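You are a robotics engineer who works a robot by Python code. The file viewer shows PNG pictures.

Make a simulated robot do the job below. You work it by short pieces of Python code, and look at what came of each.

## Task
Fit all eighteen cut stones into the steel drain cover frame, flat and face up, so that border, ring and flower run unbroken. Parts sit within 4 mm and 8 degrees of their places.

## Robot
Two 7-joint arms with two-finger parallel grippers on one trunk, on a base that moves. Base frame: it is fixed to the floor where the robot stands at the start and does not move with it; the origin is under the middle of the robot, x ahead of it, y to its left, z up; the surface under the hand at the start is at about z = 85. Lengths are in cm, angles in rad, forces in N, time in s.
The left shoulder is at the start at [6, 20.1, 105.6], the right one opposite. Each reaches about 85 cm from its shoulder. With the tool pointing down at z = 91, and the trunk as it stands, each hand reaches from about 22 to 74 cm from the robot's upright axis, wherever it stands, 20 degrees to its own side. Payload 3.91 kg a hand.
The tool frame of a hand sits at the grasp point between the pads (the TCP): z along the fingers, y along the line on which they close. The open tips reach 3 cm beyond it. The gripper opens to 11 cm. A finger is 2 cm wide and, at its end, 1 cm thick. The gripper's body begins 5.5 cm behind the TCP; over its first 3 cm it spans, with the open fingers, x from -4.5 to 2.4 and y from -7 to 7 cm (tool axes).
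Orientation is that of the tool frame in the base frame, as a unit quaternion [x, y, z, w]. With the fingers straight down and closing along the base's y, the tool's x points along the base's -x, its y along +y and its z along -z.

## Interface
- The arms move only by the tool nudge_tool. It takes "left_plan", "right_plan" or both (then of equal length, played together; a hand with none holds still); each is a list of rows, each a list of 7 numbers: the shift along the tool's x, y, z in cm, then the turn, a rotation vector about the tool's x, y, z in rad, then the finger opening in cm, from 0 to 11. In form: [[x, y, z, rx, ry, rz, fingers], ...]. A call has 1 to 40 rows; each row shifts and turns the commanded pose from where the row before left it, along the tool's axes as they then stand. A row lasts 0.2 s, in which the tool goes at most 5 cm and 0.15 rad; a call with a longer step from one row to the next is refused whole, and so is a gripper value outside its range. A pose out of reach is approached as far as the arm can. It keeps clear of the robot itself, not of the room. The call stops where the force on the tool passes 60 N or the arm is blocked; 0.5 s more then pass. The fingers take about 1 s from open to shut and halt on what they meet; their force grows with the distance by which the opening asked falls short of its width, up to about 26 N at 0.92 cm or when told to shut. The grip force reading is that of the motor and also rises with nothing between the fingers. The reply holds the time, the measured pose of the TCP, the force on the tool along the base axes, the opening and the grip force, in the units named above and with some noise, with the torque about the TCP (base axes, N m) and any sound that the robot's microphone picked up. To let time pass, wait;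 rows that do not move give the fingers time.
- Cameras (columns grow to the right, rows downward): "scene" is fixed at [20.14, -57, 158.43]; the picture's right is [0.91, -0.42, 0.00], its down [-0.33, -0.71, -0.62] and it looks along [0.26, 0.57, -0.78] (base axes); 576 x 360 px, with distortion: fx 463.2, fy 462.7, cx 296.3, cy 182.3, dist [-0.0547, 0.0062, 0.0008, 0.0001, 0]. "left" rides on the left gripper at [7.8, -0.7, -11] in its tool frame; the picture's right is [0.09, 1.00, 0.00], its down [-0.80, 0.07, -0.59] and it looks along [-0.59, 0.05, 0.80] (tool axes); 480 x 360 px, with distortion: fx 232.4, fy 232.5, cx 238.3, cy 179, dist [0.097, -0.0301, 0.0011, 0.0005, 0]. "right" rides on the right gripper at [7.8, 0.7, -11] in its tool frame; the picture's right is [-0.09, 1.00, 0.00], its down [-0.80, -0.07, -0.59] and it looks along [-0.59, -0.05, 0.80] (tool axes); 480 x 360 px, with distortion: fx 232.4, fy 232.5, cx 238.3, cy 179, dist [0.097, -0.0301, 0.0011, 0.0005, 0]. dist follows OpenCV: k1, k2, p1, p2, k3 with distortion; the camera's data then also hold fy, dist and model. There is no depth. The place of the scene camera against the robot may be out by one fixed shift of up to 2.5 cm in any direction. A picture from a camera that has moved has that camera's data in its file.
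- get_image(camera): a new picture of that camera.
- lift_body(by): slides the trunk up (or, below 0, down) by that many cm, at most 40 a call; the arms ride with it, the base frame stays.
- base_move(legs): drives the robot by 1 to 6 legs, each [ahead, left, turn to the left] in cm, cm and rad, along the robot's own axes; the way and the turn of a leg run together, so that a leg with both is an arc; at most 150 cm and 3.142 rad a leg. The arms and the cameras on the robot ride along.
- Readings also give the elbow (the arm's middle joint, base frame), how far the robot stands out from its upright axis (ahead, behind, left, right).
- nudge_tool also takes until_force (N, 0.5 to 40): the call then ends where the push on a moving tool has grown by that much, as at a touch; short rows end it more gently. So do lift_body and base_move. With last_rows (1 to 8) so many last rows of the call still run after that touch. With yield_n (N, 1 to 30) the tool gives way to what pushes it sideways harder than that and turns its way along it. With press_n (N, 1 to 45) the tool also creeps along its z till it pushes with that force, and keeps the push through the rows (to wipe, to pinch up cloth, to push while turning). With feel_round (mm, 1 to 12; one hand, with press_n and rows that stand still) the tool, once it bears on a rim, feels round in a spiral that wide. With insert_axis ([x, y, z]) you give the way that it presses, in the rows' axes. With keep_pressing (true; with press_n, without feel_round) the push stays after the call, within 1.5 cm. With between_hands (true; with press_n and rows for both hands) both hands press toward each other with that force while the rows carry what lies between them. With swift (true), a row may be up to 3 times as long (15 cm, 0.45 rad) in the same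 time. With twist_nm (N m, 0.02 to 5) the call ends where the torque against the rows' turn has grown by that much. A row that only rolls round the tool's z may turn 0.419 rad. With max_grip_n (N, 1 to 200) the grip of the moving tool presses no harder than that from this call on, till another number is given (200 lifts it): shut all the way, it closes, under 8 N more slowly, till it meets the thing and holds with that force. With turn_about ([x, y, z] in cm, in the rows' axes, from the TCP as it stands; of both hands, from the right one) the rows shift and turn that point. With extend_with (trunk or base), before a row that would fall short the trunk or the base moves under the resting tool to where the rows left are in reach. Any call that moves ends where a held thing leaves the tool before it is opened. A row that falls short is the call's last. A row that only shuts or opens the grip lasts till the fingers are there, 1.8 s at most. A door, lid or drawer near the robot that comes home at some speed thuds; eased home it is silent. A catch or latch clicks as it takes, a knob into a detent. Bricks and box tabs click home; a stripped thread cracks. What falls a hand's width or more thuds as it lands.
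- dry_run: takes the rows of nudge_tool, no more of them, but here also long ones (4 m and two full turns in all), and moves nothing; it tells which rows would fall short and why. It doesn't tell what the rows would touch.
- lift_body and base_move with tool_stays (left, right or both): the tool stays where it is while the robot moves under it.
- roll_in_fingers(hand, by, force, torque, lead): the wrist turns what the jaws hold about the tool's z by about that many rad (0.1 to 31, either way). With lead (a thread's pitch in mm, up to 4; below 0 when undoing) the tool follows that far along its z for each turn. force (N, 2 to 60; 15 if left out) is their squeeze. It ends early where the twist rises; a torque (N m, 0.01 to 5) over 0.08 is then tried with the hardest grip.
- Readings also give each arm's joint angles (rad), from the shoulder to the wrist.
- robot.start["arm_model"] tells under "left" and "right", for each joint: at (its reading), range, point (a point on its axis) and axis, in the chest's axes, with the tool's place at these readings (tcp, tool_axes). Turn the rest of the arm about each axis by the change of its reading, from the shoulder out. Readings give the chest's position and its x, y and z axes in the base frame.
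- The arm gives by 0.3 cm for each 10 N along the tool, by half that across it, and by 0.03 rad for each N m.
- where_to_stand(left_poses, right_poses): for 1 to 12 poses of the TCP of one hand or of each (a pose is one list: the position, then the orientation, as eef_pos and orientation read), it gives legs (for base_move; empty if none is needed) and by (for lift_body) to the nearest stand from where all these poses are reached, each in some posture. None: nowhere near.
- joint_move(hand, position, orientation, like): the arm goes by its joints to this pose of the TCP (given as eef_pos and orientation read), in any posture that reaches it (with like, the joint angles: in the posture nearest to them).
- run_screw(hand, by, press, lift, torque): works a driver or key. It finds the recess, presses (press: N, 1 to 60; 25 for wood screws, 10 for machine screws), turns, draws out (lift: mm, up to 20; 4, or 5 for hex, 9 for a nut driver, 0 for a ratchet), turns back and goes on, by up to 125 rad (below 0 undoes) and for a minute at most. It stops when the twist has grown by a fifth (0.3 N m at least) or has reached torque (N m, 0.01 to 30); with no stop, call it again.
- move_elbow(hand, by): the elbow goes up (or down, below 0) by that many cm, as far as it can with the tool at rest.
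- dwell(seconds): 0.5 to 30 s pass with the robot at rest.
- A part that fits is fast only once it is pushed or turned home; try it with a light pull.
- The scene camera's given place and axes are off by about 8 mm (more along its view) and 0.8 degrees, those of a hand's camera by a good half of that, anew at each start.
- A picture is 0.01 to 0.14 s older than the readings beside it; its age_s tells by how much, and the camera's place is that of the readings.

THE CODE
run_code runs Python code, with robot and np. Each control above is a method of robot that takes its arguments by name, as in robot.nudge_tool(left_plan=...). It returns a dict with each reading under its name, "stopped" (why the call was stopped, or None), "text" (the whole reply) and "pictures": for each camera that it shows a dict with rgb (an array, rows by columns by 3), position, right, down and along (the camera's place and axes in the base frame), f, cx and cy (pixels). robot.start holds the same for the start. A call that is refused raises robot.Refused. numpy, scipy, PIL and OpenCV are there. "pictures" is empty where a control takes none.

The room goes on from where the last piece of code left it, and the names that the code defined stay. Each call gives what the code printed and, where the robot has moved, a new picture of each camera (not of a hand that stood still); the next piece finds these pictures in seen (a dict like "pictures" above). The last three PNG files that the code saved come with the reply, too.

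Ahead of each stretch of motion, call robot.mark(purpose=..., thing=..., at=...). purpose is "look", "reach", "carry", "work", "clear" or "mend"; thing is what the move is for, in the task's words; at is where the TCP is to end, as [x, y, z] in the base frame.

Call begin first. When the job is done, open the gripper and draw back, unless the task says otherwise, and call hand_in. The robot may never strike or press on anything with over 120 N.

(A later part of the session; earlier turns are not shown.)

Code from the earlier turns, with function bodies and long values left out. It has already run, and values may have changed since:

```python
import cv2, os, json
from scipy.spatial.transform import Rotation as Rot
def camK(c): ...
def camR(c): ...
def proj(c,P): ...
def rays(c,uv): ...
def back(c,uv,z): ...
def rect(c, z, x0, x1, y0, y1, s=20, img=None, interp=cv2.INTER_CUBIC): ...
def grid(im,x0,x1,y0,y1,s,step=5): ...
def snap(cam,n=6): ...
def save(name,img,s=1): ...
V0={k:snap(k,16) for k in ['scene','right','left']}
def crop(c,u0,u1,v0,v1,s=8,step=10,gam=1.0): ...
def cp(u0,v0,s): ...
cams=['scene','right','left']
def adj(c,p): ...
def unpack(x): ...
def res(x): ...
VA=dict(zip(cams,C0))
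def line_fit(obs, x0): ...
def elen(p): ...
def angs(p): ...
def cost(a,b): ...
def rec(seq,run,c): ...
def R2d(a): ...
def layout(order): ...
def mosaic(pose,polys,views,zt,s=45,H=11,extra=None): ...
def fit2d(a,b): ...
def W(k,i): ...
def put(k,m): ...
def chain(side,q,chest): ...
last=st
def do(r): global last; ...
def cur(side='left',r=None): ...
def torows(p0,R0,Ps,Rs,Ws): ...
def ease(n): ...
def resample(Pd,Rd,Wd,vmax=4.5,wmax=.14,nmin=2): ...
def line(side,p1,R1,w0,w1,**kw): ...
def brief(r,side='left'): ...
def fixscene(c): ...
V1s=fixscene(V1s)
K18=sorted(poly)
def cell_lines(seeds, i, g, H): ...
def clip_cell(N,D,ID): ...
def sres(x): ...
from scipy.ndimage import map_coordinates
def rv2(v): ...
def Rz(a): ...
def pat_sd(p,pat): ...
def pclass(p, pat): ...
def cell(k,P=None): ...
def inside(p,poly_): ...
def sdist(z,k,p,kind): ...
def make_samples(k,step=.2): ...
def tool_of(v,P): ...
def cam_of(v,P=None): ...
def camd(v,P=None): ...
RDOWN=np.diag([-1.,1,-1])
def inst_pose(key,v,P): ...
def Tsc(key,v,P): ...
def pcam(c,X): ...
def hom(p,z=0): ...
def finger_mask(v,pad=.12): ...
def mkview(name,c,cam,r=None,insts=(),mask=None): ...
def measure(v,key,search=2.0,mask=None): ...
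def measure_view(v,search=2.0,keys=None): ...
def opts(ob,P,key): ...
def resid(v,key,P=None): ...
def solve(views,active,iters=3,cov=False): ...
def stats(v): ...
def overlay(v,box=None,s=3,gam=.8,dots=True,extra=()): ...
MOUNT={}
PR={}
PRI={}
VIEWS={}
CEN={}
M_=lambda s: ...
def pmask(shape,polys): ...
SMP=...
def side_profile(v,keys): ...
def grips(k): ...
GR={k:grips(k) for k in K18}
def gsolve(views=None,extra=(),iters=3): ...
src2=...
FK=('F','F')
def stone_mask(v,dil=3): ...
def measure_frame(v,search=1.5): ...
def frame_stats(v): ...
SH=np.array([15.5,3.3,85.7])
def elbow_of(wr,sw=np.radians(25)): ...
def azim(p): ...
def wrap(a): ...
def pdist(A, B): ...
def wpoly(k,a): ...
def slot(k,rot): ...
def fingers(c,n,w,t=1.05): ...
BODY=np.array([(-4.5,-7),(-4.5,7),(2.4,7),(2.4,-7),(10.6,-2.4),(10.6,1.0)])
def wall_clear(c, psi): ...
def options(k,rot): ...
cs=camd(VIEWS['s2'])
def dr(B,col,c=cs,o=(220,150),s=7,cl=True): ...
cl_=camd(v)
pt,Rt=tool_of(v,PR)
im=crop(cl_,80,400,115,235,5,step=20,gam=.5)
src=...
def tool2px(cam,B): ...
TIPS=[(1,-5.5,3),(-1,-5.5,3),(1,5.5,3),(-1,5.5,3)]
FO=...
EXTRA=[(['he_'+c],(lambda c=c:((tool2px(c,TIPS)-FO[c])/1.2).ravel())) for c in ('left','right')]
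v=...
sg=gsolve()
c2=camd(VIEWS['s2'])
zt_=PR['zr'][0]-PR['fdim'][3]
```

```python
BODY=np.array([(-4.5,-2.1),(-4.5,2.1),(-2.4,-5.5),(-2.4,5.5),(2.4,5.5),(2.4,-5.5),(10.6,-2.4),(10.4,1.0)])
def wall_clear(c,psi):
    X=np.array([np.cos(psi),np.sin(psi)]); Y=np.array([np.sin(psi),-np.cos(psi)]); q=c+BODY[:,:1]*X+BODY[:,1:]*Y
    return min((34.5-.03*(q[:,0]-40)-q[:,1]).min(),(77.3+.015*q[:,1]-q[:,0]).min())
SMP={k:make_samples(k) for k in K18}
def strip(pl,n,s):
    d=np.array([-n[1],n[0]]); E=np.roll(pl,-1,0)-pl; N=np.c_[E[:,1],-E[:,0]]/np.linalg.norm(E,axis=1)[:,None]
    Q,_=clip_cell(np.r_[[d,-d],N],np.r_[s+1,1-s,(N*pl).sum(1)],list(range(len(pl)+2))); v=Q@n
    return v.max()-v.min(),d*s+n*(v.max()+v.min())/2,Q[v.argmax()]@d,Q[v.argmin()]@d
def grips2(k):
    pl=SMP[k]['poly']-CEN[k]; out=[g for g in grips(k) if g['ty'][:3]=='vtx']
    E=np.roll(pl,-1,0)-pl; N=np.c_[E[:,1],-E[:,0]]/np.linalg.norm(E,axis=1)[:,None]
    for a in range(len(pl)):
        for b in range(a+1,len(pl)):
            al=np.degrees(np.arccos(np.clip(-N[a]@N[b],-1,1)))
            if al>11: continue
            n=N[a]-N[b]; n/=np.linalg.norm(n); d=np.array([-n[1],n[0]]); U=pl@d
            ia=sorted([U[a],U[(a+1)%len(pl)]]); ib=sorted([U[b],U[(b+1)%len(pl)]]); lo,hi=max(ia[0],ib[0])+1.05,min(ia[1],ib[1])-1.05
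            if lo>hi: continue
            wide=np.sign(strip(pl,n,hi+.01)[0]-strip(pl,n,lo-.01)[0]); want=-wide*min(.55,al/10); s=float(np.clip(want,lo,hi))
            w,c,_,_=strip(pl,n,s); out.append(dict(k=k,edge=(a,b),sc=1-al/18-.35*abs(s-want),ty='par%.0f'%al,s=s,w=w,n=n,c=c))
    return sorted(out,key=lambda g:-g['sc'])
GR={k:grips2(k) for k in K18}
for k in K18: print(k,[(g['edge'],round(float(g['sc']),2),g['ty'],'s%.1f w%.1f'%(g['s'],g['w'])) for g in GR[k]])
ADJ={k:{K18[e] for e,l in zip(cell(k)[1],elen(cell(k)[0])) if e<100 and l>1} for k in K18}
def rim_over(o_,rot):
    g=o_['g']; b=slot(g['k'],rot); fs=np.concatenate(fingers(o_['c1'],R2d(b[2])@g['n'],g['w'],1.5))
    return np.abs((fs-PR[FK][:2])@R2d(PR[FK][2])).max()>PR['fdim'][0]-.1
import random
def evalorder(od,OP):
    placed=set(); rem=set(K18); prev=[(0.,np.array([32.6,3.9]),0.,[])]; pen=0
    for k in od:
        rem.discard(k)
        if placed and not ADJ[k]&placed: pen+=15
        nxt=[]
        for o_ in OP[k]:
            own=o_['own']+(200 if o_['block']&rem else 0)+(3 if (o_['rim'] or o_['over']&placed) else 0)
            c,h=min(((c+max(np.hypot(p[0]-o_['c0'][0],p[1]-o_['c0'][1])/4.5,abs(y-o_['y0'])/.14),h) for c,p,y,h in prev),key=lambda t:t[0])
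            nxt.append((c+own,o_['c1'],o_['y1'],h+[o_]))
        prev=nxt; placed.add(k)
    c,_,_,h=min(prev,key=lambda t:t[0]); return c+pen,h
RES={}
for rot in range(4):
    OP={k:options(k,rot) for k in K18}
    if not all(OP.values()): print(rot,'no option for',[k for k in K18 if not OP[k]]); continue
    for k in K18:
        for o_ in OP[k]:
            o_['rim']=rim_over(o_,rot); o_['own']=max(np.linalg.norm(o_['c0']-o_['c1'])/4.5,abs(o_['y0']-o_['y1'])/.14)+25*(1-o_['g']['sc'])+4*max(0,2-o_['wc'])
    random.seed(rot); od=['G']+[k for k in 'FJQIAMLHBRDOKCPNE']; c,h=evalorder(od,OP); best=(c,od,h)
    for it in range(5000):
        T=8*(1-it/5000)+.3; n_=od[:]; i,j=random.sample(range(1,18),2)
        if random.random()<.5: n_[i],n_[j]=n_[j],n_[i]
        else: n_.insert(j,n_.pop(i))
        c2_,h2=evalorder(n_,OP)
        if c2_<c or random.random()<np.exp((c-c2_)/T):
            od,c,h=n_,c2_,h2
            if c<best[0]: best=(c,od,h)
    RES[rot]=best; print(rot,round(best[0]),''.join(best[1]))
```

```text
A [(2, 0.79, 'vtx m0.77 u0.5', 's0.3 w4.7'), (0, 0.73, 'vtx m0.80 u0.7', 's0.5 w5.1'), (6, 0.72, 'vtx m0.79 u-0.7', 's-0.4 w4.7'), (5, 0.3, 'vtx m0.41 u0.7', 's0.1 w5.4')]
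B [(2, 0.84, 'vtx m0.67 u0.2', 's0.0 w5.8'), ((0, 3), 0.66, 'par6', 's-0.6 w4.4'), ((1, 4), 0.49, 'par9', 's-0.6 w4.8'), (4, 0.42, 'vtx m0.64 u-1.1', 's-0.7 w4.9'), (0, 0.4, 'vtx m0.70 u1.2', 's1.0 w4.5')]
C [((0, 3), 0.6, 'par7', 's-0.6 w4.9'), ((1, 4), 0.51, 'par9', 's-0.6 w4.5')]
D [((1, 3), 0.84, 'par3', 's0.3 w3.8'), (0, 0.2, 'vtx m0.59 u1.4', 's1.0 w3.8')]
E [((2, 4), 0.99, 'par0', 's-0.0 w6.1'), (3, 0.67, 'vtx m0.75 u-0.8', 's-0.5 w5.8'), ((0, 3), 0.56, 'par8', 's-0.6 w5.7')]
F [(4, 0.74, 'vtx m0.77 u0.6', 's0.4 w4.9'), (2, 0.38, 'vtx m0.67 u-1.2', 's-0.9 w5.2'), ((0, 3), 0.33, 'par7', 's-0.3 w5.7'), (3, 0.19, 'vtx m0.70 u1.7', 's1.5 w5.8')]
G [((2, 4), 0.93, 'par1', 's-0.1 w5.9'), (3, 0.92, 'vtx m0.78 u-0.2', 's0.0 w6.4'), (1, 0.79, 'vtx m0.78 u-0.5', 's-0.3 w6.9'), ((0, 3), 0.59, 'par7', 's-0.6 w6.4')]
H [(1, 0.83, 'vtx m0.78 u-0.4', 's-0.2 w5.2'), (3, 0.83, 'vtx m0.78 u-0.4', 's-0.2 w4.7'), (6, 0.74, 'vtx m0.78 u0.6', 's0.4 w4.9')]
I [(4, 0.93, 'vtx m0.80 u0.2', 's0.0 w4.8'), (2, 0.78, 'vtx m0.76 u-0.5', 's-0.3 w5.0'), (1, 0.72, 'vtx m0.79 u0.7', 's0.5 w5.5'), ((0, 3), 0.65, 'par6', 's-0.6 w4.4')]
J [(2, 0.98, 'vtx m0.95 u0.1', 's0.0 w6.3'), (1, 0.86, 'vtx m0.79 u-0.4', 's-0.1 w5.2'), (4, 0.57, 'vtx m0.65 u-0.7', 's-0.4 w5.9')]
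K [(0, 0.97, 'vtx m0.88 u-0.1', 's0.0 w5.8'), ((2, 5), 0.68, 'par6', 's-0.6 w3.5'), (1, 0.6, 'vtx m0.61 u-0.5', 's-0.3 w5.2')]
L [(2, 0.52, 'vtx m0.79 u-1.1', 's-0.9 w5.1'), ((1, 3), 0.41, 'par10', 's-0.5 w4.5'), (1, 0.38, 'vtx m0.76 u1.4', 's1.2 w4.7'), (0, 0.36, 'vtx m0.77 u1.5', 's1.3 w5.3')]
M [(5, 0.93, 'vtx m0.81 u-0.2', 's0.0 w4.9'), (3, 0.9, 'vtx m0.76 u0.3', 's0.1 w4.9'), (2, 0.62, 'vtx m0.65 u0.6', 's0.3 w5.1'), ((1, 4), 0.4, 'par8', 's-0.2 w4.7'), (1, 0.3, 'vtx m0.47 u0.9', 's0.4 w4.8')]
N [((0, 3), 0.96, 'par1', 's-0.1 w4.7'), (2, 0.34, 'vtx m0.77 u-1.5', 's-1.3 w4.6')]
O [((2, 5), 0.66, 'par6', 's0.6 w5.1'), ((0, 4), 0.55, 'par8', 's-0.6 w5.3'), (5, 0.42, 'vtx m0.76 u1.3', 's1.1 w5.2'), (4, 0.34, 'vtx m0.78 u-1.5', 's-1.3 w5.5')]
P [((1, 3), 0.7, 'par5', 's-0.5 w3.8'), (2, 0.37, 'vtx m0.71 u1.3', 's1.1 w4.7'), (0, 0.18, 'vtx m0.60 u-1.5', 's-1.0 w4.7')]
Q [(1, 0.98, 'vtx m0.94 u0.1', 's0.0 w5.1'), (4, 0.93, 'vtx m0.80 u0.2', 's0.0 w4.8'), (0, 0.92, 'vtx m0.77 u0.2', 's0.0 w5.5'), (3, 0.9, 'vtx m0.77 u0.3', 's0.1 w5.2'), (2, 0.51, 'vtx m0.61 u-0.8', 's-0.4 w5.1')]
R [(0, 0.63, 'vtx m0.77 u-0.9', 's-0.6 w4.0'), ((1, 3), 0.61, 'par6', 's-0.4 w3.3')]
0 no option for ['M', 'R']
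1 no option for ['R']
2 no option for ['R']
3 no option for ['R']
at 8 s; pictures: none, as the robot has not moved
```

```python
pl=SMP['R']['poly']-CEN['R']; g0=GR['R'][0]; n=R2d(np.radians(-7))@g0['n']
for s in (-.2,-.4,-.6,-.8,-1.0,-1.2,-1.4): print(s,strip(pl,n,s))
w,c,_,_=strip(pl,n,-.6); GR['R'].append(dict(k='R',edge='0-7',sc=.5,ty='vtx off',s=-.6,w=w,n=n,c=c))
RES={}
for rot in range(4):
    OP={k:options(k,rot) for k in K18}
    if not all(OP.values()): print(rot,'no option for',[k for k in K18 if not OP[k]]); continue
    for k in K18:
        for o_ in OP[k]:
            o_['rim']=rim_over(o_,rot); o_['own']=max(np.linalg.norm(o_['c0']-o_['c1'])/4.5,abs(o_['y0']-o_['y1'])/.14)+25*(1-o_['g']['sc'])+4*max(0,2-o_['wc'])
    random.seed(rot); od=['G']+[k for k in 'FJQIAMLHBRDOKCPNE']; c,h=evalorder(od,OP); best=(c,od,h)
    for it in range(6000):
        T=8*(1-it/6000)+.3; n_=od[:]; i,j=random.sample(range(1,18),2)
        if random.random()<.5: n_[i],n_[j]=n_[j],n_[i]
        else: n_.insert(j,n_.pop(i))
        c2_,h2=evalorder(n_,OP)
        if c2_<c or random.random()<np.exp((c-c2_)/T):
            od,c,h=n_,c2_,h2
            if c<best[0]: best=(c,od,h)
    RES[rot]=best; print(rot,round(best[0]),''.join(best[1]))
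    pl_=set()
    for o_ in best[2]:
        g=o_['g']; print('  ',g['k'],g['edge'],g['ty'],round(float(g['sc']),2),'yaw %d -> %d'%(np.degrees(o_['y0']),np.degrees(o_['y1'])),'q %.1f %.1f'%(o_['q0'],o_['q1']),'wall %.1f'%o_['wc'],'blk',o_['block'],'rim',o_['rim'],'over',o_['over']&pl_,o_['c1']); pl_.add(g['k'])
```

```text
-0.2 (np.float64(4.070202644450784), array([-0.19 , -0.095]), np.float64(-1.2000000000000004), np.float64(-1.1310492948652748))
-0.4 (np.float64(4.094759556631368), array([-0.387, -0.131]), np.float64(-1.3999999999999986), np.float64(-1.1310492948652748))
-0.6 (np.float64(4.1193164688119435), array([-0.584, -0.168]), np.float64(-1.600000000000001), np.float64(-1.1310492948652748))
-0.8 (np.float64(4.124121117080391), array([-0.782, -0.195]), np.float64(-1.6391307199627843), np.float64(-1.1310492948652748))
-1.0 (np.float64(4.124121117080387), array([-0.981, -0.219]), np.float64(-1.6391307199627838), np.float64(-1.1310492948652748))
-1.2 (np.float64(4.12412111708039), array([-1.179, -0.244]), np.float64(-1.6391307199627843), np.float64(-1.1310492948652748))
-1.4 (np.float64(4.124121117080392), array([-1.378, -0.268]), np.float64(-1.6391307199627845), np.float64(-1.1310492948652748))
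0 no option for ['M']
1 no option for ['R']
2 546 GFJHIKRLEMBCAQDONP
   G (2, 4) par1 0.93 yaw -14 -> -1 q -0.1 1.1 wall 18.8 blk set() rim True over set() [ 41.506 -25.191]
   F 4 vtx m0.77 u0.6 0.74 yaw -5 -> -181 q 0.3 -2.1 wall 23.1 blk set() rim True over set() [ 48.318 -25.805]
   J 1 vtx m0.79 u-0.4 0.86 yaw -122 -> 17 q -1.8 1.4 wall 12.9 blk set() rim False over {'G'} [ 41.796 -19.74 ]
   H 3 vtx m0.78 u-0.4 0.83 yaw -53 -> 27 q -1.0 1.4 wall 7.7 blk set() rim False over set() [ 45.096 -14.115]
   I 4 vtx m0.80 u0.2 0.93 yaw 95 -> -1 q 1.4 0.9 wall 2.6 blk set() rim True over set() [ 53.004 -25.93 ]
   K 0 vtx m0.88 u-0.1 0.97 yaw -100 -> 85 q -1.7 2.3 wall 10.3 blk set() rim False over {'H'} [ 51.064 -14.604]
   R 0-7 vtx off 0.5 yaw 124 -> -174 q 1.9 -2.2 wall 1.0 blk set() rim True over set() [ 57.392 -26.447]
   L 2 vtx m0.79 u-1.1 0.52 yaw -86 -> 17 q -1.6 1.3 wall 2.9 blk set() rim True over {'J'} [ 39.597 -14.893]
   E 3 vtx m0.75 u-0.8 0.67 yaw 92 -> 88 q 1.3 2.2 wall 2.9 blk set() rim True over {'K'} [ 55.523 -12.101]
   M 5 vtx m0.81 u-0.2 0.93 yaw 88 -> -20 q 1.3 0.6 wall 1.9 blk {'R'} rim False over {'K', 'H'} [ 47.35  -17.779]
   B 2 vtx m0.67 u0.2 0.84 yaw -46 -> -39 q -0.5 0.1 wall 19.9 blk set() rim True over {'R', 'I'} [ 56.308 -22.085]
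   C (0, 3) par7 0.6 yaw -89 -> -87 q -1.6 -0.7 wall 7.9 blk set() rim True over set() [41.065 -9.951]
   A 2 vtx m0.77 u0.5 0.79 yaw -82 -> -183 q -0.9 -2.3 wall 25.1 blk set() rim False over {'F', 'I'} [ 50.843 -22.332]
   Q 0 vtx m0.77 u0.2 0.92 yaw -116 -> -85 q -2.1 -0.5 wall 3.8 blk set() rim False over {'A', 'J', 'G'} [ 45.674 -22.253]
   D (1, 3) par3 0.84 yaw -4 -> 93 q -0.3 2.5 wall 7.8 blk {'C', 'E'} rim False over {'M'} [ 51.328 -17.978]
   O (0, 4) par8 0.55 yaw 93 -> 2 q 1.8 0.8 wall 4.6 blk set() rim False over {'B', 'E'} [ 56.489 -17.43 ]
   N (0, 3) par1 0.96 yaw 5 -> -99 q 0.4 -1.0 wall 6.4 blk {'O'} rim False over {'E'} [ 50.349 -10.582]
   P (1, 3) par5 0.7 yaw -77 -> -183 q -1.3 -2.4 wall 3.8 blk set() rim True over {'H'} [ 45.405 -10.289]
3 527 GJQHAPCFDIROBMKNEL
   G (2, 4) par1 0.93 yaw -14 -> 88 q -0.1 2.4 wall 18.8 blk set() rim True over set() [ 55.244 -25.291]
   J 1 vtx m0.79 u-0.4 0.86 yaw 57 -> -72 q 1.4 -0.3 wall 13.2 blk set() rim False over {'G'} [ 49.794 -25.001]
   Q 1 vtx m0.94 u0.1 0.98 yaw -50 -> 69 q -1.0 2.1 wall 4.4 blk set() rim False over {'G'} [ 52.739 -20.989]
   H 3 vtx m0.78 u-0.4 0.83 yaw 126 -> -62 q 2.1 -0.0 wall 11.2 blk set() rim False over set() [ 44.169 -21.701]
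   A 2 vtx m0.77 u0.5 0.79 yaw -82 -> -93 q -0.9 -0.8 wall 25.1 blk set() rim False over set() [ 52.385 -15.954]
   P (1, 3) par5 0.7 yaw -77 -> -93 q -1.3 -0.5 wall 3.8 blk set() rim True over {'H'} [ 40.342 -21.392]
   C (0, 3) par7 0.6 yaw -89 -> 2 q -1.6 1.2 wall 7.9 blk set() rim True over {'P'} [ 40.004 -25.732]
   F 4 vtx m0.77 u0.6 0.74 yaw -5 -> -91 q 0.3 -0.8 wall 23.1 blk set() rim True over {'A', 'Q'} [ 55.859 -18.479]
   D 0 vtx m0.59 u1.4 0.2 yaw -102 -> 86 q -2.0 2.3 wall 3.8 blk set() rim False over {'A'} [ 48.092 -14.25 ]
   I 4 vtx m0.80 u0.2 0.93 yaw 95 -> 88 q 1.4 2.2 wall 2.6 blk set() rim True over {'A'} [ 55.983 -13.792]
   R 0-7 vtx off 0.5 yaw 124 -> -84 q 1.9 -0.9 wall 1.0 blk set() rim True over set() [56.5   -9.405]
   O (0, 4) par8 0.55 yaw -86 -> -87 q -1.4 -0.8 wall 4.6 blk set() rim False over set() [ 47.483 -10.308]
   B 2 vtx m0.67 u0.2 0.84 yaw -46 -> 50 q -0.5 1.6 wall 19.9 blk set() rim True over {'R', 'I', 'O'} [ 52.138 -10.489]
   M 5 vtx m0.81 u-0.2 0.93 yaw 88 -> 69 q 1.3 2.2 wall 1.9 blk {'R'} rim False over {'H', 'Q'} [ 47.832 -19.447]
   K 0 vtx m0.88 u-0.1 0.97 yaw 79 -> -4 q 1.4 0.9 wall 12.2 blk set() rim False over {'M', 'H', 'O'} [ 44.657 -15.733]
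   N (0, 3) par1 0.96 yaw 5 -> -9 q 0.4 0.9 wall 6.4 blk {'O'} rim False over {'P'} [ 40.635 -16.448]
   E (2, 4) par0 0.99 yaw 2 -> 88 q -0.3 2.4 wall 1.5 blk {'D'} rim True over {'O'} [ 41.71 -11.04]
   L 2 vtx m0.79 u-1.1 0.52 yaw 93 -> -72 q 1.5 -0.2 wall 8.7 blk set() rim True over {'C', 'J'} [ 44.946 -27.2  ]
at 8 s; pictures: none, as the robot has not moved
```

```python
VA2={'scene':camd(VIEWS['s2']),'right':camd(VIEWS['r0']),'left':camd(VIEWS['l0'])}; VAold=VA; VA=VA2
print('shelf low',line_fit([('scene',(359.1,49.5)),('scene',(575.5,292.5)),('right',(445,279)),('right',(479,278.3)),('left',(0,220)),('left',(17,228.5))],[60,0,115]))
def Ryaw(y): return Rz(y)@RDOWN
def yaw_of(R): return np.arctan2(-R[1,0],-R[0,0])
def bez(P,t):
    P=[np.array(p,float) for p in P]
    P=[np.repeat(p[None],len(t),0) for p in P]
    while len(P)>1: P=[a+(b-a)*t[:,None] for a,b in zip(P[:-1],P[1:])]
    return P[0]
def sstep(t,a=0,b=1): u=np.clip((t-a)/(b-a),0,1); return u*u*(3-2*u)
PLAN={o_['g']['k']:o_ for o_ in RES[3][2]}
o_=PLAN['G']; p0,R0=cur(); p1=np.r_[o_['c0'],PR['zm'][0]+3+2.5]; R1=Ryaw(o_['y0'])
t=np.linspace(0,1,80); rv=Rot.from_matrix(R0.T@R1).as_rotvec()
P_,R_,W_=resample(bez([p0,p0+[10,3,-3],p1+[-1,0,6],p1],t),[R0@rv2(rv*a) for a in sstep(t,0,.95)],11+(o_['g']['w']+1.4-11)*sstep(t,0,.8),vmax=4.0)
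rows=torows(p0,R0,P_,R_,W_)
print(len(rows),np.array([p-20.5*R[:,2] for p,R in zip(P_,R_)]),robot.dry_run(left_plan=rows)['text'])
robot.mark(purpose='reach',thing='large corner stone',at=[float(x) for x in p1])
r=do(robot.nudge_tool(left_plan=rows)); print(r['text']); print(p1,Rot.from_matrix(R1).as_quat())
CMD=(p1,R1)
```

```text
shelf low (array([ 54.752,   0.027, 117.285]), array([-0.115,  0.069,  0.05 ,  0.017, -0.032,  0.002, -0.021]))
10 [[ 23.894  10.52  124.625]
 [ 26.461  11.088 124.022]
 [ 30.391  11.616 123.278]
 [ 34.849  11.799 122.438]
 [ 39.115  11.591 121.411]
 [ 42.967  11.093 120.105]
 [ 46.581  10.376 118.305]
 [ 49.778   9.609 115.706]
 [ 51.106   9.403 113.407]
 [ 51.302   9.422 112.515]] every row is in reach
time_s: 10.9
left_eef_pos: [51.54, 9.41, 92.04]
left_orientation: [0.124, 0.992, -0.001, -0.003]
left_wrist_force: [-0.6, -0.2, 0.0]
left_torque: [0.02, 0.02, -0.03]
left_width: 7.28
left_finger_force: 0.2
left_joint angles: [0.101, 0.176, 0.237, 1.59, -0.389, 1.443, -0.056]
left_elbow: [21.31, 15.59, 116.98]
right_eef_pos: [37.38, -52.72, 104.19]
right_orientation: [-0.002, 1.0, 0.0, -0.001]
right_wrist_force: [0.7, 0.2, -0.3]
right_torque: [-0.02, -0.01, -0.01]
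right_width: 10.99
right_finger_force: 0.1
right_joint angles: [0.021, -0.239, -0.038, 1.506, -0.372, 1.834, -0.162]
right_elbow: [7.27, -47.83, 116.43]
left joints allow a turn about the tool's z of: [2.967, -3.142]
trunk travel left (down, up): [-30.0, 29.0]
robot x, y, heading: [9.71, -16.58, 0.0]
stands out: [47.1, 28.7, 38.9, 43.2]
chest position: [9.54, -16.68, 85.75]
chest axes: [[1.0, 0.004, -0.001], [-0.004, 1.0, 0.0001], [0.001, -0.0001, 1.0]]
[51.302  9.422 92.015] [0.125 0.992 0.    0.   ]
at 11 s; pictures: scene, left
```

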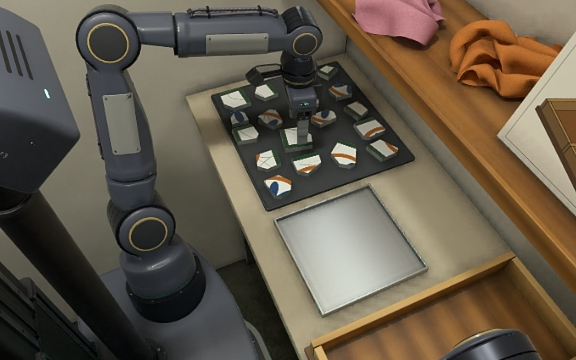

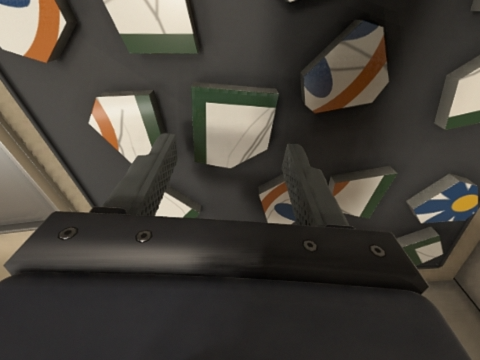

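```python
ONMAT=set(K18); INFR=[]
def take(name,n=6,held=None,cam='left'):
    c=snap(cam,n); ins=M_(sorted(ONMAT))+[('f',k) for k in INFR]+([('h',held)] if held else [])
    v=mkview(name,c,cam,last,ins); v['read']={k:x for k,x in last.items() if k not in('pictures','text')}; v['cmd']=CMD
    return v
def lock(v,searches=(8,5,3,2),act=None):
    vk=('v',v['name']); pr=PRI[vk]; PRI[vk]=(np.zeros(6),np.array([.3]*3+[.008]*3))
    for s in searches:
        measure_view(v,s); solve([v],[vk]+list(act or []),2)
    PRI[vk]=pr
v=take('G_pre'); print(v['c']['position'],r['pictures']['left']['position'],seen['left']['position'],v['pt'],v['c']['spread'])
lock(v); print(stats(v),PR[('v','G_pre')])
for it in range(2):
    measure_view(v,1.5); sg=gsolve()
for c in cams: print(c,PR['he_'+c],sg['he_'+c])
print(PR['zm'],sg['zm'],PR['puz'][36:],[stats(v) for v in VIEWS.values()],{n:PR.get(('v',n)) for n in VIEWS})
print({k[1]:round(float(np.median(resid(v,k))),2) for k in v['obs']})
save('a.png',overlay(v,s=3.5 and 3)); save('b.png',overlay(v,(140,340,70,230),8))
print(yaw_of(v['Rt']),Rot.from_matrix(CMD[1].T@v['Rt']).as_rotvec())
```

```text
Traceback (most recent call last):
  File "code24", line 12, in <module>
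    v=take('G_pre'); print(v['c']['position'],r['pictures']['left']['position'],seen['left']['position'],v['pt'],v['c']['spread'])
                                              ~~~~~~~~~~~~~^^^^^^^^
KeyError: 'left'
at 11 s; pictures: none, as the robot has not moved
```

```python
print(r['pictures'].keys(),v['c']['position'],seen['left']['position'],v['pt'],v['c']['spread'])
lock(v); print(stats(v),PR[('v','G_pre')])
for it in range(2):
    measure_view(v,1.5); sg=gsolve()
for c in cams: print(c,PR['he_'+c],sg['he_'+c])
print(PR['zm'],sg['zm'],PR['puz'][36:],[stats(v) for v in VIEWS.values()],{n:PR.get(('v',n)) for n in VIEWS})
print({k[1]:round(float(np.median(resid(v,k))),2) for k in v['obs']})
save('a.png',overlay(v,s=3)); save('b.png',overlay(v,(140,340,70,230),8))
print(yaw_of(v['Rt']),Rot.from_matrix(CMD[1].T@v['Rt']).as_rotvec())
```

```text
dict_keys([]) [ 43.95  10.71 103.01] [ 43.95  10.71 103.01] [51.579  9.464 91.961] [0. 0. 0.]
G_pre n=741 med=0.15 rms=0.24 [ 0.03  -0.066  0.056 -0.003 -0.003 -0.001]
scene [ 0.703  2.775 -0.486  0.007 -0.006 -0.012] [0.105 0.088 0.115 0.001 0.001 0.002]
right [-0.273  0.464  0.453 -0.003  0.004 -0.005] [0.052 0.045 0.07  0.001 0.001 0.002]
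left [ 0.291  0.492  0.07   0.    -0.002 -0.001] [0.051 0.045 0.065 0.001 0.001 0.002]
[86.512] [0.067] [ 0.154  9.884  8.893  5.591  6.594 -0.302  3.052  2.143  0.911  1.02 ] ['s0 n=310 med=0.06 rms=0.11', 's2 n=2038 med=0.08 rms=0.16', 'r0 n=1360 med=0.09 rms=0.19', 'r1 n=983 med=0.09 rms=0.19', 'l0 n=1992 med=0.10 rms=0.23', 'l2 n=1853 med=0.08 rms=0.26', 'G_pre n=740 med=0.07 rms=0.17'] {'s0': None, 's2': None, 'r0': array([ 0.02 , -0.048, -0.035, -0.   , -0.   ,  0.   ]), 'r1': array([ 0.024,  0.05 ,  0.061,  0.   ,  0.001, -0.   ]), 'l0': array([-0.036,  0.017, -0.06 ,  0.   ,  0.001,  0.001]), 'l2': array([-0.028,  0.007,  0.009,  0.001,  0.001, -0.   ]), 'G_pre': array([ 0.019, -0.03 ,  0.025, -0.002, -0.001, -0.001])}
{'A': 0.0, 'B': 0.01, 'F': -0.01, 'G': 0.01, 'H': -0.0, 'I': 0.05, 'J': -0.0, 'K': 0.0, 'L': 0.04, 'M': 0.03}
-0.2471151489398658 [ 0.002  0.006 -0.003]
at 11 s; pictures: a.png, b.png
```

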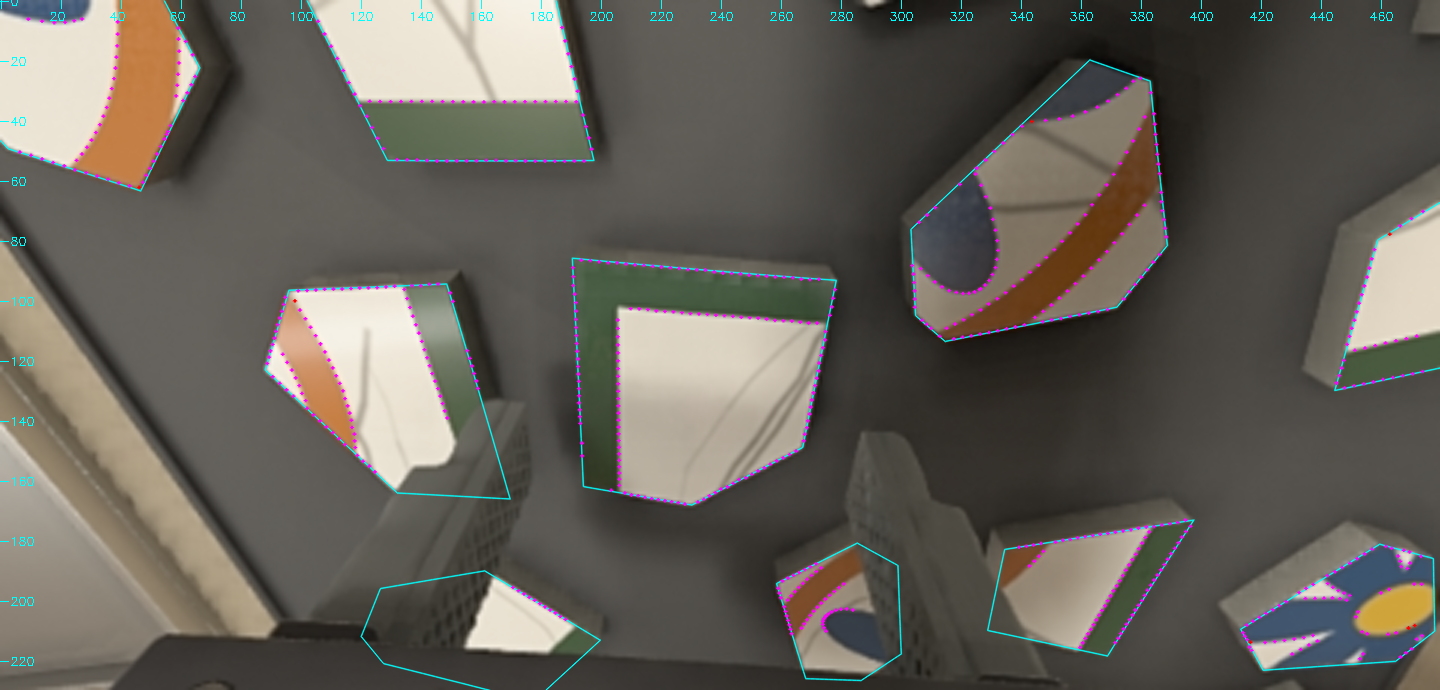

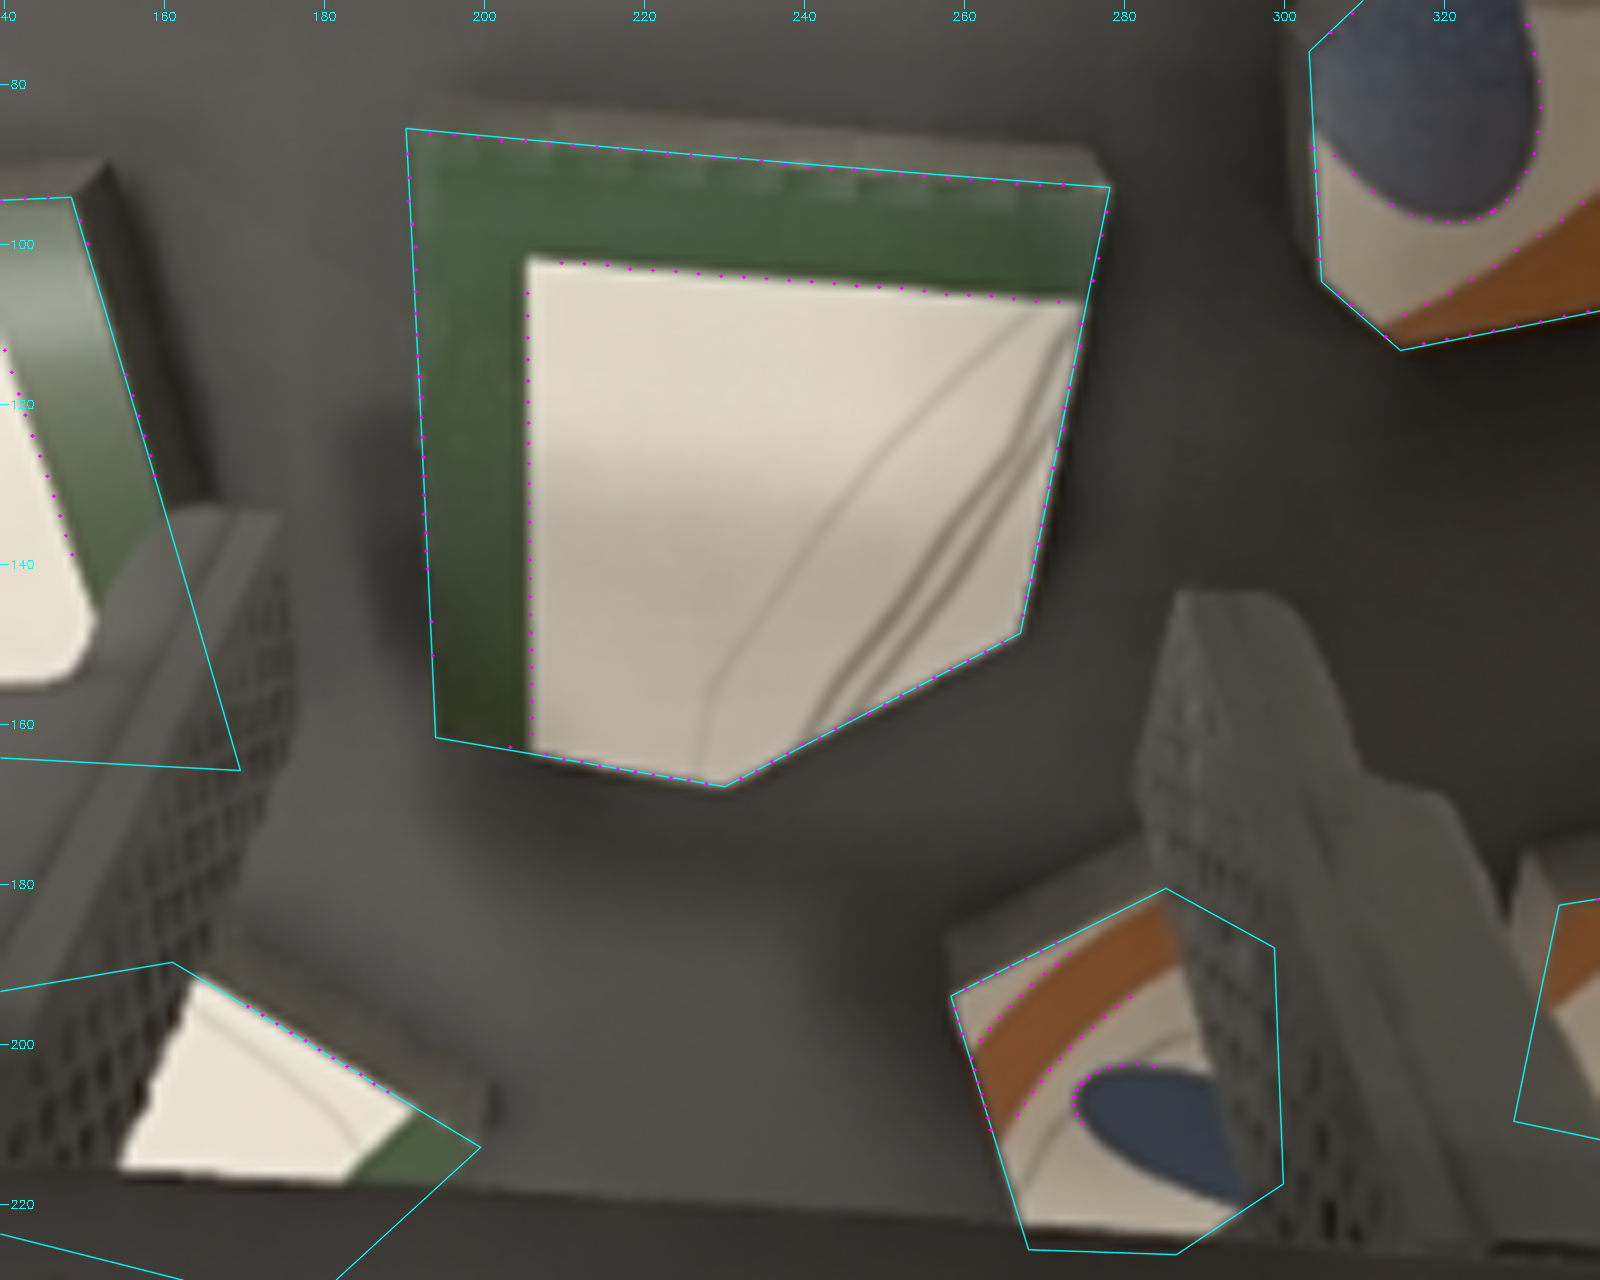

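```python
SMP={k:make_samples(k) for k in K18}
DEPTH=.45
def grasp_pose(k):
    o_=PLAN[k]; g=o_['g']; a=PR[('m',k)]; n0=R2d(a[2])@g['n']
    y=o_['y0']+wrap(np.arctan2(n0[1],n0[0])+np.pi/2+o_['fl']*np.pi-np.pi-o_['y0'])
    return np.r_[a[:2]+R2d(a[2])@g['c'],PR['zm'][0]+3-DEPTH],y
def descent(p0,R0,p1,R1,w,n=4,lat=.6):
    s=ease(n); a=np.minimum(1,s/lat); rv=Rot.from_matrix(R0.T@R1).as_rotvec()
    return torows(p0,R0,[p0+(p1-p0)*np.array([b,b,c]) for b,c in zip(a,s)],[R0@rv2(rv*b) for b in a],[w]*n)
def fl(p): return [round(float(x),2) for x in p]
k='G'; pa,Ra=tool_of(VIEWS['G_pre'],PR); p1,y=grasp_pose(k); R1=Ryaw(y); w=PLAN[k]['g']['w']+1.4
rows=descent(pa,Ra,p1,R1,w)+[[0,0,0,0,0,0,w],[0,0,0,0,0,0,0]]
print(p1-pa,np.array(rows))
robot.mark(purpose='reach',thing='large corner stone',at=fl(p1))
r=do(robot.nudge_tool(left_plan=rows,max_grip_n=12)); brief(r); CMD=(p1,R1)
def hand_from(k,v,key):
    pt,Rt=tool_of(v,PR); t,R=inst_pose(key,v,PR); q=Rt.T@(t-pt)
    return np.array([q[0],q[1],wrap(PR[key][2]-yaw_of(Rt)),q[2],0,0])
def take_held(name,k,first=False):
    if first: ONMAT.discard(k)
    v=take(name,held=k)
    if first:
        PR[('h',k)]=hand_from(k,v,('m',k)); PRI[('h',k)]=(PR[('h',k)].copy(),np.array([1,1,.3,.3,.03,.03]))
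    lock(v,act=[('h',k)]); return v
v=take_held('G_grip','G',True); measure_view(v,1.5); sg=solve([v],[('v',v['name']),('h',k)],3,True)
pt,Rt=tool_of(v,PR); print(stats(v),pt-p1,Rot.from_matrix(R1.T@Rt).as_rotvec(),PR[('h',k)],sg[('h',k)],PRI[('h',k)][0],inst_pose(('h',k),v,PR)[0],PLAN[k]['g']['w'])
save('a.png',overlay(v,(120,360,50,230),6))
```

```text
[-0.325  0.024 -2.924] [[ 0.076 -0.012  0.429 -0.001 -0.001  0.     7.316]
 [ 0.186 -0.03   1.034 -0.002 -0.003  0.     7.316]
 [ 0.053 -0.009  1.034 -0.001 -0.001  0.     7.316]
 [-0.    -0.     0.428  0.     0.     0.     7.316]
 [ 0.     0.     0.     0.     0.     0.     7.316]
 [ 0.     0.     0.     0.     0.     0.     0.   ]]
t 13.5 stop None pos [51.12, 9.52, 89.01] q [0.124, 0.992, 0.002, 0.001] F [0.0, -1.8, 1.6] w 5.84 gf 10.2 J [0.117, 0.178, 0.223, 1.679, -0.401, 1.342, -0.047] elb [21.19, 15.82, 116.54] chest [9.54, -16.69, 85.75]
G_grip n=485 med=0.08 rms=0.17 [-0.064  0.01  -0.018] [-0.003 -0.001  0.   ] [ 0.043 -0.124 -3.132  2.564  0.003 -0.001] [0.01  0.004 0.002 0.018 0.004 0.003] [ 0.054 -0.161 -3.131  2.53   0.     0.   ] [51.141  9.365 86.479] 5.915605479294815
at 14 s; pictures: scene, left, a.png
```

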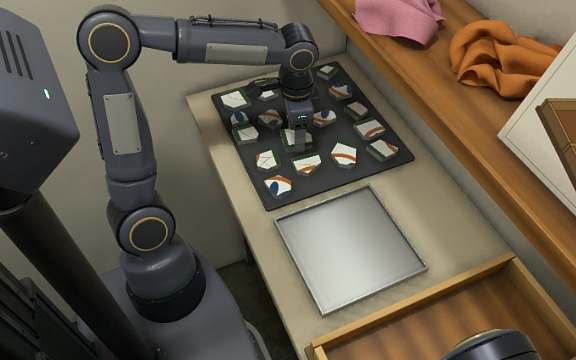

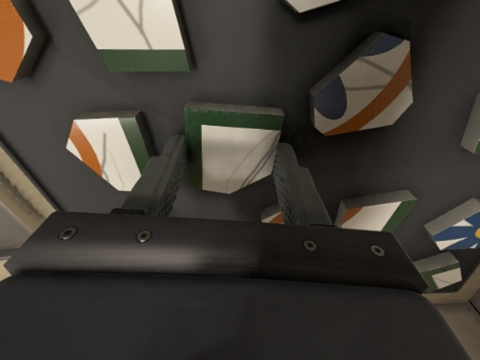

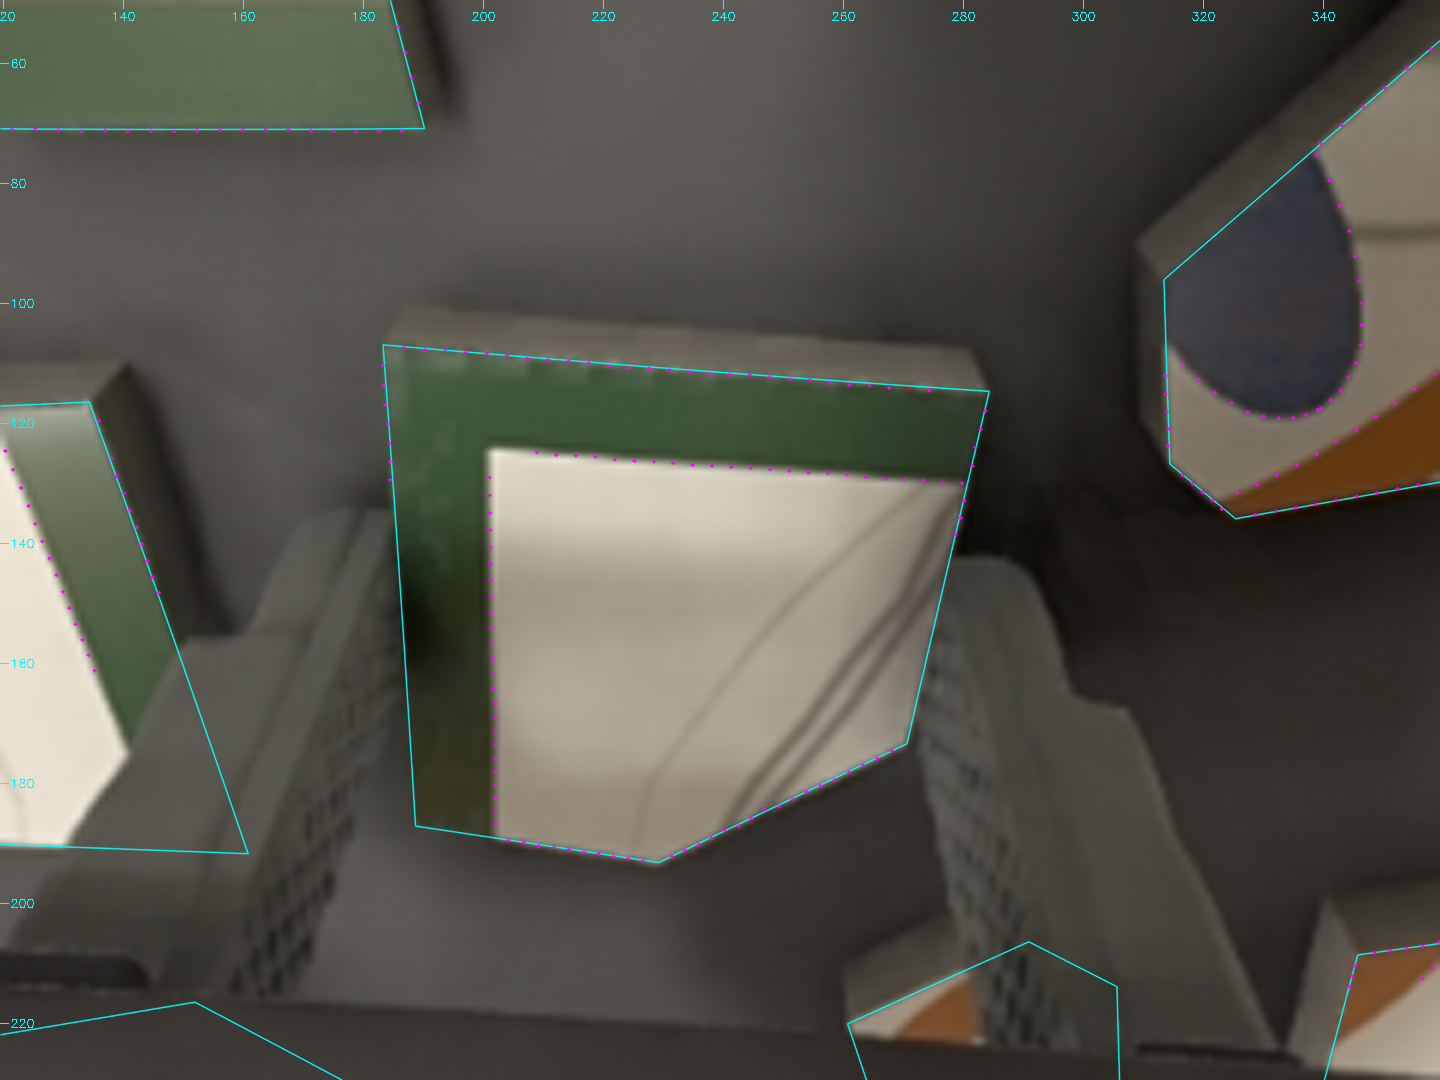

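```python
def options(k,rot,qmax=2.72,wmin=.9):
    out=[]; a=PR[('m',k)]; b=slot(k,rot)
    for g in GR[k]:
        c0=a[:2]+R2d(a[2])@g['c']; n0=R2d(a[2])@g['n']; c1=b[:2]+R2d(b[2])@g['c']; n1=R2d(b[2])@g['n']
        block={o for o in K18 if o!=k and min(pdist(f,wpoly(o,PR[('m',o)])) for f in fingers(c0,n0,g['w']+1.3))<.3}
        over={o for o in K18 if o!=k and min(pdist(f,wpoly(o,slot(o,rot))) for f in fingers(c1,n1,g['w'],1.5))<.1}
        for fl_ in (0,1):
            ps0=np.arctan2(n0[1],n0[0])+np.pi/2+fl_*np.pi; ps1=ps0+b[2]-a[2]
            q0=wrap(ps0-np.pi-azim(c0)); q1=wrap(ps1-np.pi-azim(c1)); wc=wall_clear(c0,ps0)
            if max(abs(q0),abs(q1))>qmax or wc<wmin: continue
            o_=dict(g=g,fl=fl_,c0=c0,c1=c1,y0=q0+azim(c0),y1=q1+azim(c1),q0=q0,q1=q1,block=block,over=over,wc=wc)
            o_['rim']=rim_over(o_,rot); o_['own']=max(np.linalg.norm(c0-c1)/4.5,abs(o_['y0']-o_['y1'])/.14)+30*(1-g['sc'])+60*max(0,.5-g['sc'])+4*max(0,2-wc)
            out.append(o_)
    return out
def showplan(h):
    pl_=set()
    for o_ in h:
        g=o_['g']; print('  ',g['k'],g['edge'],g['ty'],round(float(g['sc']),2),'yaw %d -> %d'%(np.degrees(o_['y0']),np.degrees(o_['y1'])),'q %.1f %.1f'%(o_['q0'],o_['q1']),'wall %.1f'%o_['wc'],'blk',o_['block'],'rim',o_['rim'],'over',o_['over']&pl_,o_['c1']); pl_.add(g['k'])
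RES2={}
for rot in range(4):
    OP={k:options(k,rot,wmin=.6 if k=='R' else .9) for k in K18}
    OP['G']=[o_ for o_ in OP['G'] if o_['g']['edge']==(2,4) and abs(o_['y0'])<.5]
    if not all(OP.values()): print(rot,'no option for',[k for k in K18 if not OP[k]]); continue
    random.seed(rot); od=list('GJQHAPCFDIROBMKNEL'); c,h=evalorder(od,OP); best=(c,od,h)
    NI=12000
    for it in range(NI):
        T=8*(1-it/NI)+.3; n_=od[:]; i,j=random.sample(range(1,18),2)
        if random.random()<.5: n_[i],n_[j]=n_[j],n_[i]
        else: n_.insert(j,n_.pop(i))
        c2_,h2=evalorder(n_,OP)
        if c2_<c or random.random()<np.exp((c-c2_)/T):
            od,c,h=n_,c2_,h2
            if c<best[0]: best=(c,od,h)
    RES2[rot]=best; print(rot,round(best[0]),''.join(best[1])); showplan(best[2])
```

```text
0 578 GKHOQCBALNEDJPIRFM
   G (2, 4) par1 0.93 yaw -14 -> -181 q -0.1 -2.5 wall 18.8 blk set() rim True over set() [ 55.337 -11.518]
   K 0 vtx m0.88 u-0.1 0.97 yaw -101 -> -94 q -1.7 -0.6 wall 10.2 blk set() rim False over set() [ 45.79  -22.115]
   H 3 vtx m0.78 u-0.4 0.83 yaw -53 -> -152 q -1.0 -1.8 wall 7.7 blk set() rim False over set() [ 51.759 -22.597]
   O (0, 4) par8 0.55 yaw -86 -> 2 q -1.4 1.1 wall 4.6 blk set() rim False over set() [ 40.362 -19.294]
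   Q 4 vtx m0.80 u0.2 0.93 yaw -3 -> -153 q -0.2 -1.9 wall 5.2 blk set() rim False over set() [ 51.044 -14.823]
   C (0, 3) par7 0.6 yaw -89 -> 92 q -1.6 2.5 wall 7.9 blk set() rim True over set() [ 55.794 -26.758]
   B 2 vtx m0.67 u0.2 0.84 yaw 133 -> -39 q 2.6 0.3 wall 22.4 blk set() rim True over {'O'} [ 40.539 -14.639]
   A 6 vtx m0.79 u-0.7 0.72 yaw -54 -> 24 q -0.4 1.3 wall 26.9 blk set() rim False over set() [ 46.205 -14.754]
   L 2 vtx m0.79 u-1.1 0.52 yaw 93 -> 17 q 1.5 1.1 wall 8.6 blk set() rim True over {'C'} [ 57.257 -21.815]
   N (0, 3) par1 0.96 yaw 5 -> 80 q 0.4 2.5 wall 6.4 blk {'O'} rim False over set() [ 46.509 -26.136]
   E 3 vtx m0.75 u-0.8 0.67 yaw 92 -> -90 q 1.3 -0.4 wall 2.9 blk set() rim True over {'K', 'N'} [ 41.333 -24.622]
   D (1, 3) par3 0.84 yaw -4 -> -86 q -0.3 -0.5 wall 7.8 blk {'C', 'E'} rim False over {'O'} [ 45.522 -18.741]
   J 2 vtx m0.95 u0.1 0.98 yaw -50 -> -90 q -0.5 -0.8 wall 13.1 blk set() rim True over {'Q'} [ 55.194 -17.277]
   P (1, 3) par5 0.7 yaw -77 -> -3 q -1.3 0.9 wall 3.8 blk set() rim True over {'H'} [ 51.453 -26.424]
   I (0, 3) par6 0.65 yaw 2 -> 85 q -0.2 2.3 wall 1.9 blk set() rim False over set() [44.225 -9.915]
   R 0-7 vtx off 0.5 yaw 124 -> 6 q 1.9 1.0 wall 1.0 blk set() rim True over {'B'} [ 39.451 -10.278]
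   F 4 vtx m0.77 u0.6 0.74 yaw -5 -> 0 q 0.3 0.7 wall 23.2 blk set() rim True over {'A', 'Q'} [ 48.525 -10.911]
   M 5 vtx m0.81 u-0.2 0.93 yaw 88 -> -199 q 1.3 -2.6 wall 1.9 blk {'R'} rim False over {'K', 'H', 'Q'} [ 49.501 -18.936]
1 no option for ['R']
2 556 GKONHQCABJERLIMDPF
   G (2, 4) par1 0.93 yaw -14 -> -1 q -0.1 1.1 wall 18.8 blk set() rim True over set() [ 41.513 -25.17 ]
   K 0 vtx m0.88 u-0.1 0.97 yaw -101 -> 85 q -1.7 2.3 wall 10.2 blk set() rim False over set() [ 51.061 -14.574]
   O (0, 4) par8 0.55 yaw 93 -> 2 q 1.8 0.8 wall 4.6 blk set() rim False over set() [ 56.488 -17.394]
   N (0, 3) par1 0.96 yaw 5 -> -99 q 0.4 -1.0 wall 6.4 blk {'O'} rim False over set() [ 50.342 -10.552]
   H 3 vtx m0.78 u-0.4 0.83 yaw -53 -> 27 q -1.0 1.4 wall 7.7 blk set() rim False over set() [ 45.092 -14.091]
   Q 4 vtx m0.80 u0.2 0.93 yaw -3 -> 26 q -0.2 1.5 wall 5.2 blk set() rim False over set() [ 45.807 -21.866]
   C (0, 3) par7 0.6 yaw 90 -> 92 q 1.5 2.5 wall 13.8 blk set() rim True over set() [41.057 -9.931]
   A 2 vtx m0.77 u0.5 0.79 yaw 97 -> -3 q 2.2 0.9 wall 28.7 blk set() rim False over set() [ 50.847 -22.302]
   B 2 vtx m0.67 u0.2 0.84 yaw -46 -> -39 q -0.5 0.1 wall 19.9 blk set() rim True over {'O'} [ 56.311 -22.05 ]
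   J 2 vtx m0.95 u0.1 0.98 yaw -50 -> 89 q -0.5 2.6 wall 13.1 blk set() rim True over {'Q'} [ 41.656 -19.411]
   E 3 vtx m0.75 u-0.8 0.67 yaw 92 -> 89 q 1.3 2.2 wall 2.9 blk set() rim True over {'K', 'N'} [ 55.518 -12.067]
   R 0-7 vtx off 0.5 yaw 124 -> -173 q 1.9 -2.2 wall 1.0 blk set() rim True over {'B'} [ 57.4  -26.41]
   L 2 vtx m0.79 u-1.1 0.52 yaw -86 -> 17 q -1.6 1.3 wall 2.8 blk set() rim True over {'C', 'J'} [ 39.593 -14.874]
   I 4 vtx m0.80 u0.2 0.93 yaw 95 -> 0 q 1.4 0.9 wall 2.5 blk set() rim True over {'B', 'A'} [ 53.012 -25.898]
   M 5 vtx m0.81 u-0.2 0.93 yaw 88 -> -19 q 1.3 0.6 wall 1.9 blk {'R'} rim False over {'K', 'H', 'Q'} [ 47.349 -17.752]
   D (1, 3) par3 0.84 yaw -4 -> 93 q -0.3 2.5 wall 7.8 blk {'C', 'E'} rim False over {'M', 'O'} [ 51.328 -17.948]
   P (1, 3) par5 0.7 yaw 102 -> -3 q 1.8 0.7 wall 3.8 blk set() rim True over {'H'} [ 45.397 -10.264]
   F 4 vtx m0.77 u0.6 0.74 yaw -5 -> -180 q 0.3 -2.1 wall 23.2 blk set() rim True over {'A', 'Q'} [ 48.326 -25.778]
3 563 GJQHAPCFDIROBMKNEL
   G (2, 4) par1 0.93 yaw -14 -> 88 q -0.1 2.4 wall 18.8 blk set() rim True over set() [ 55.251 -25.256]
   J 2 vtx m0.95 u0.1 0.98 yaw 129 -> 0 q 2.6 1.0 wall 10.2 blk set() rim True over set() [ 49.492 -25.113]
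   Q 1 vtx m0.94 u0.1 0.98 yaw -50 -> 70 q -1.0 2.1 wall 4.4 blk set() rim False over {'G'} [ 52.742 -20.957]
   H 3 vtx m0.78 u-0.4 0.83 yaw 126 -> -62 q 2.1 -0.0 wall 11.2 blk set() rim False over set() [ 44.172 -21.678]
   A 2 vtx m0.77 u0.5 0.79 yaw -82 -> -93 q -0.9 -0.8 wall 25.1 blk set() rim False over set() [ 52.383 -15.923]
   P (1, 3) par5 0.7 yaw -77 -> -93 q -1.3 -0.5 wall 3.8 blk set() rim True over {'H'} [ 40.345 -21.372]
   C (0, 3) par7 0.6 yaw -89 -> 2 q -1.6 1.2 wall 7.9 blk set() rim True over {'P'} [ 40.012 -25.713]
   F 4 vtx m0.77 u0.6 0.74 yaw -5 -> -90 q 0.3 -0.8 wall 23.2 blk set() rim True over {'A', 'Q'} [ 55.859 -18.444]
   D 0 vtx m0.59 u1.4 0.2 yaw -102 -> 86 q -2.0 2.3 wall 3.8 blk set() rim False over {'A'} [ 48.088 -14.223]
   I 4 vtx m0.80 u0.2 0.93 yaw 95 -> 89 q 1.4 2.2 wall 2.5 blk set() rim True over {'A'} [ 55.979 -13.758]
   R 0-7 vtx off 0.5 yaw 124 -> -83 q 1.9 -0.9 wall 1.0 blk set() rim True over set() [56.491 -9.37 ]
   O (0, 4) par8 0.55 yaw -86 -> -87 q -1.4 -0.8 wall 4.6 blk set() rim False over set() [ 47.475 -10.281]
   B 2 vtx m0.67 u0.2 0.84 yaw -46 -> 50 q -0.5 1.6 wall 19.9 blk set() rim True over {'R', 'I', 'O'} [ 52.131 -10.458]
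   M 5 vtx m0.81 u-0.2 0.93 yaw 88 -> 70 q 1.3 2.2 wall 1.9 blk {'R'} rim False over {'H', 'Q'} [ 47.833 -19.42 ]
   K 0 vtx m0.88 u-0.1 0.97 yaw 78 -> -4 q 1.4 0.9 wall 12.2 blk set() rim False over {'M', 'H', 'O'} [ 44.655 -15.709]
   N (0, 3) par1 0.96 yaw 5 -> -9 q 0.4 0.9 wall 6.4 blk {'O'} rim False over {'P'} [ 40.633 -16.428]
   E (2, 4) par0 0.99 yaw 2 -> 88 q -0.3 2.4 wall 1.4 blk {'D'} rim True over {'O'} [ 41.703 -11.019]
   L 2 vtx m0.79 u-1.1 0.52 yaw 93 -> -72 q 1.5 -0.2 wall 8.6 blk set() rim True over {'C', 'J'} [ 44.955 -27.176]
at 14 s; pictures: none, as the robot has not moved
```

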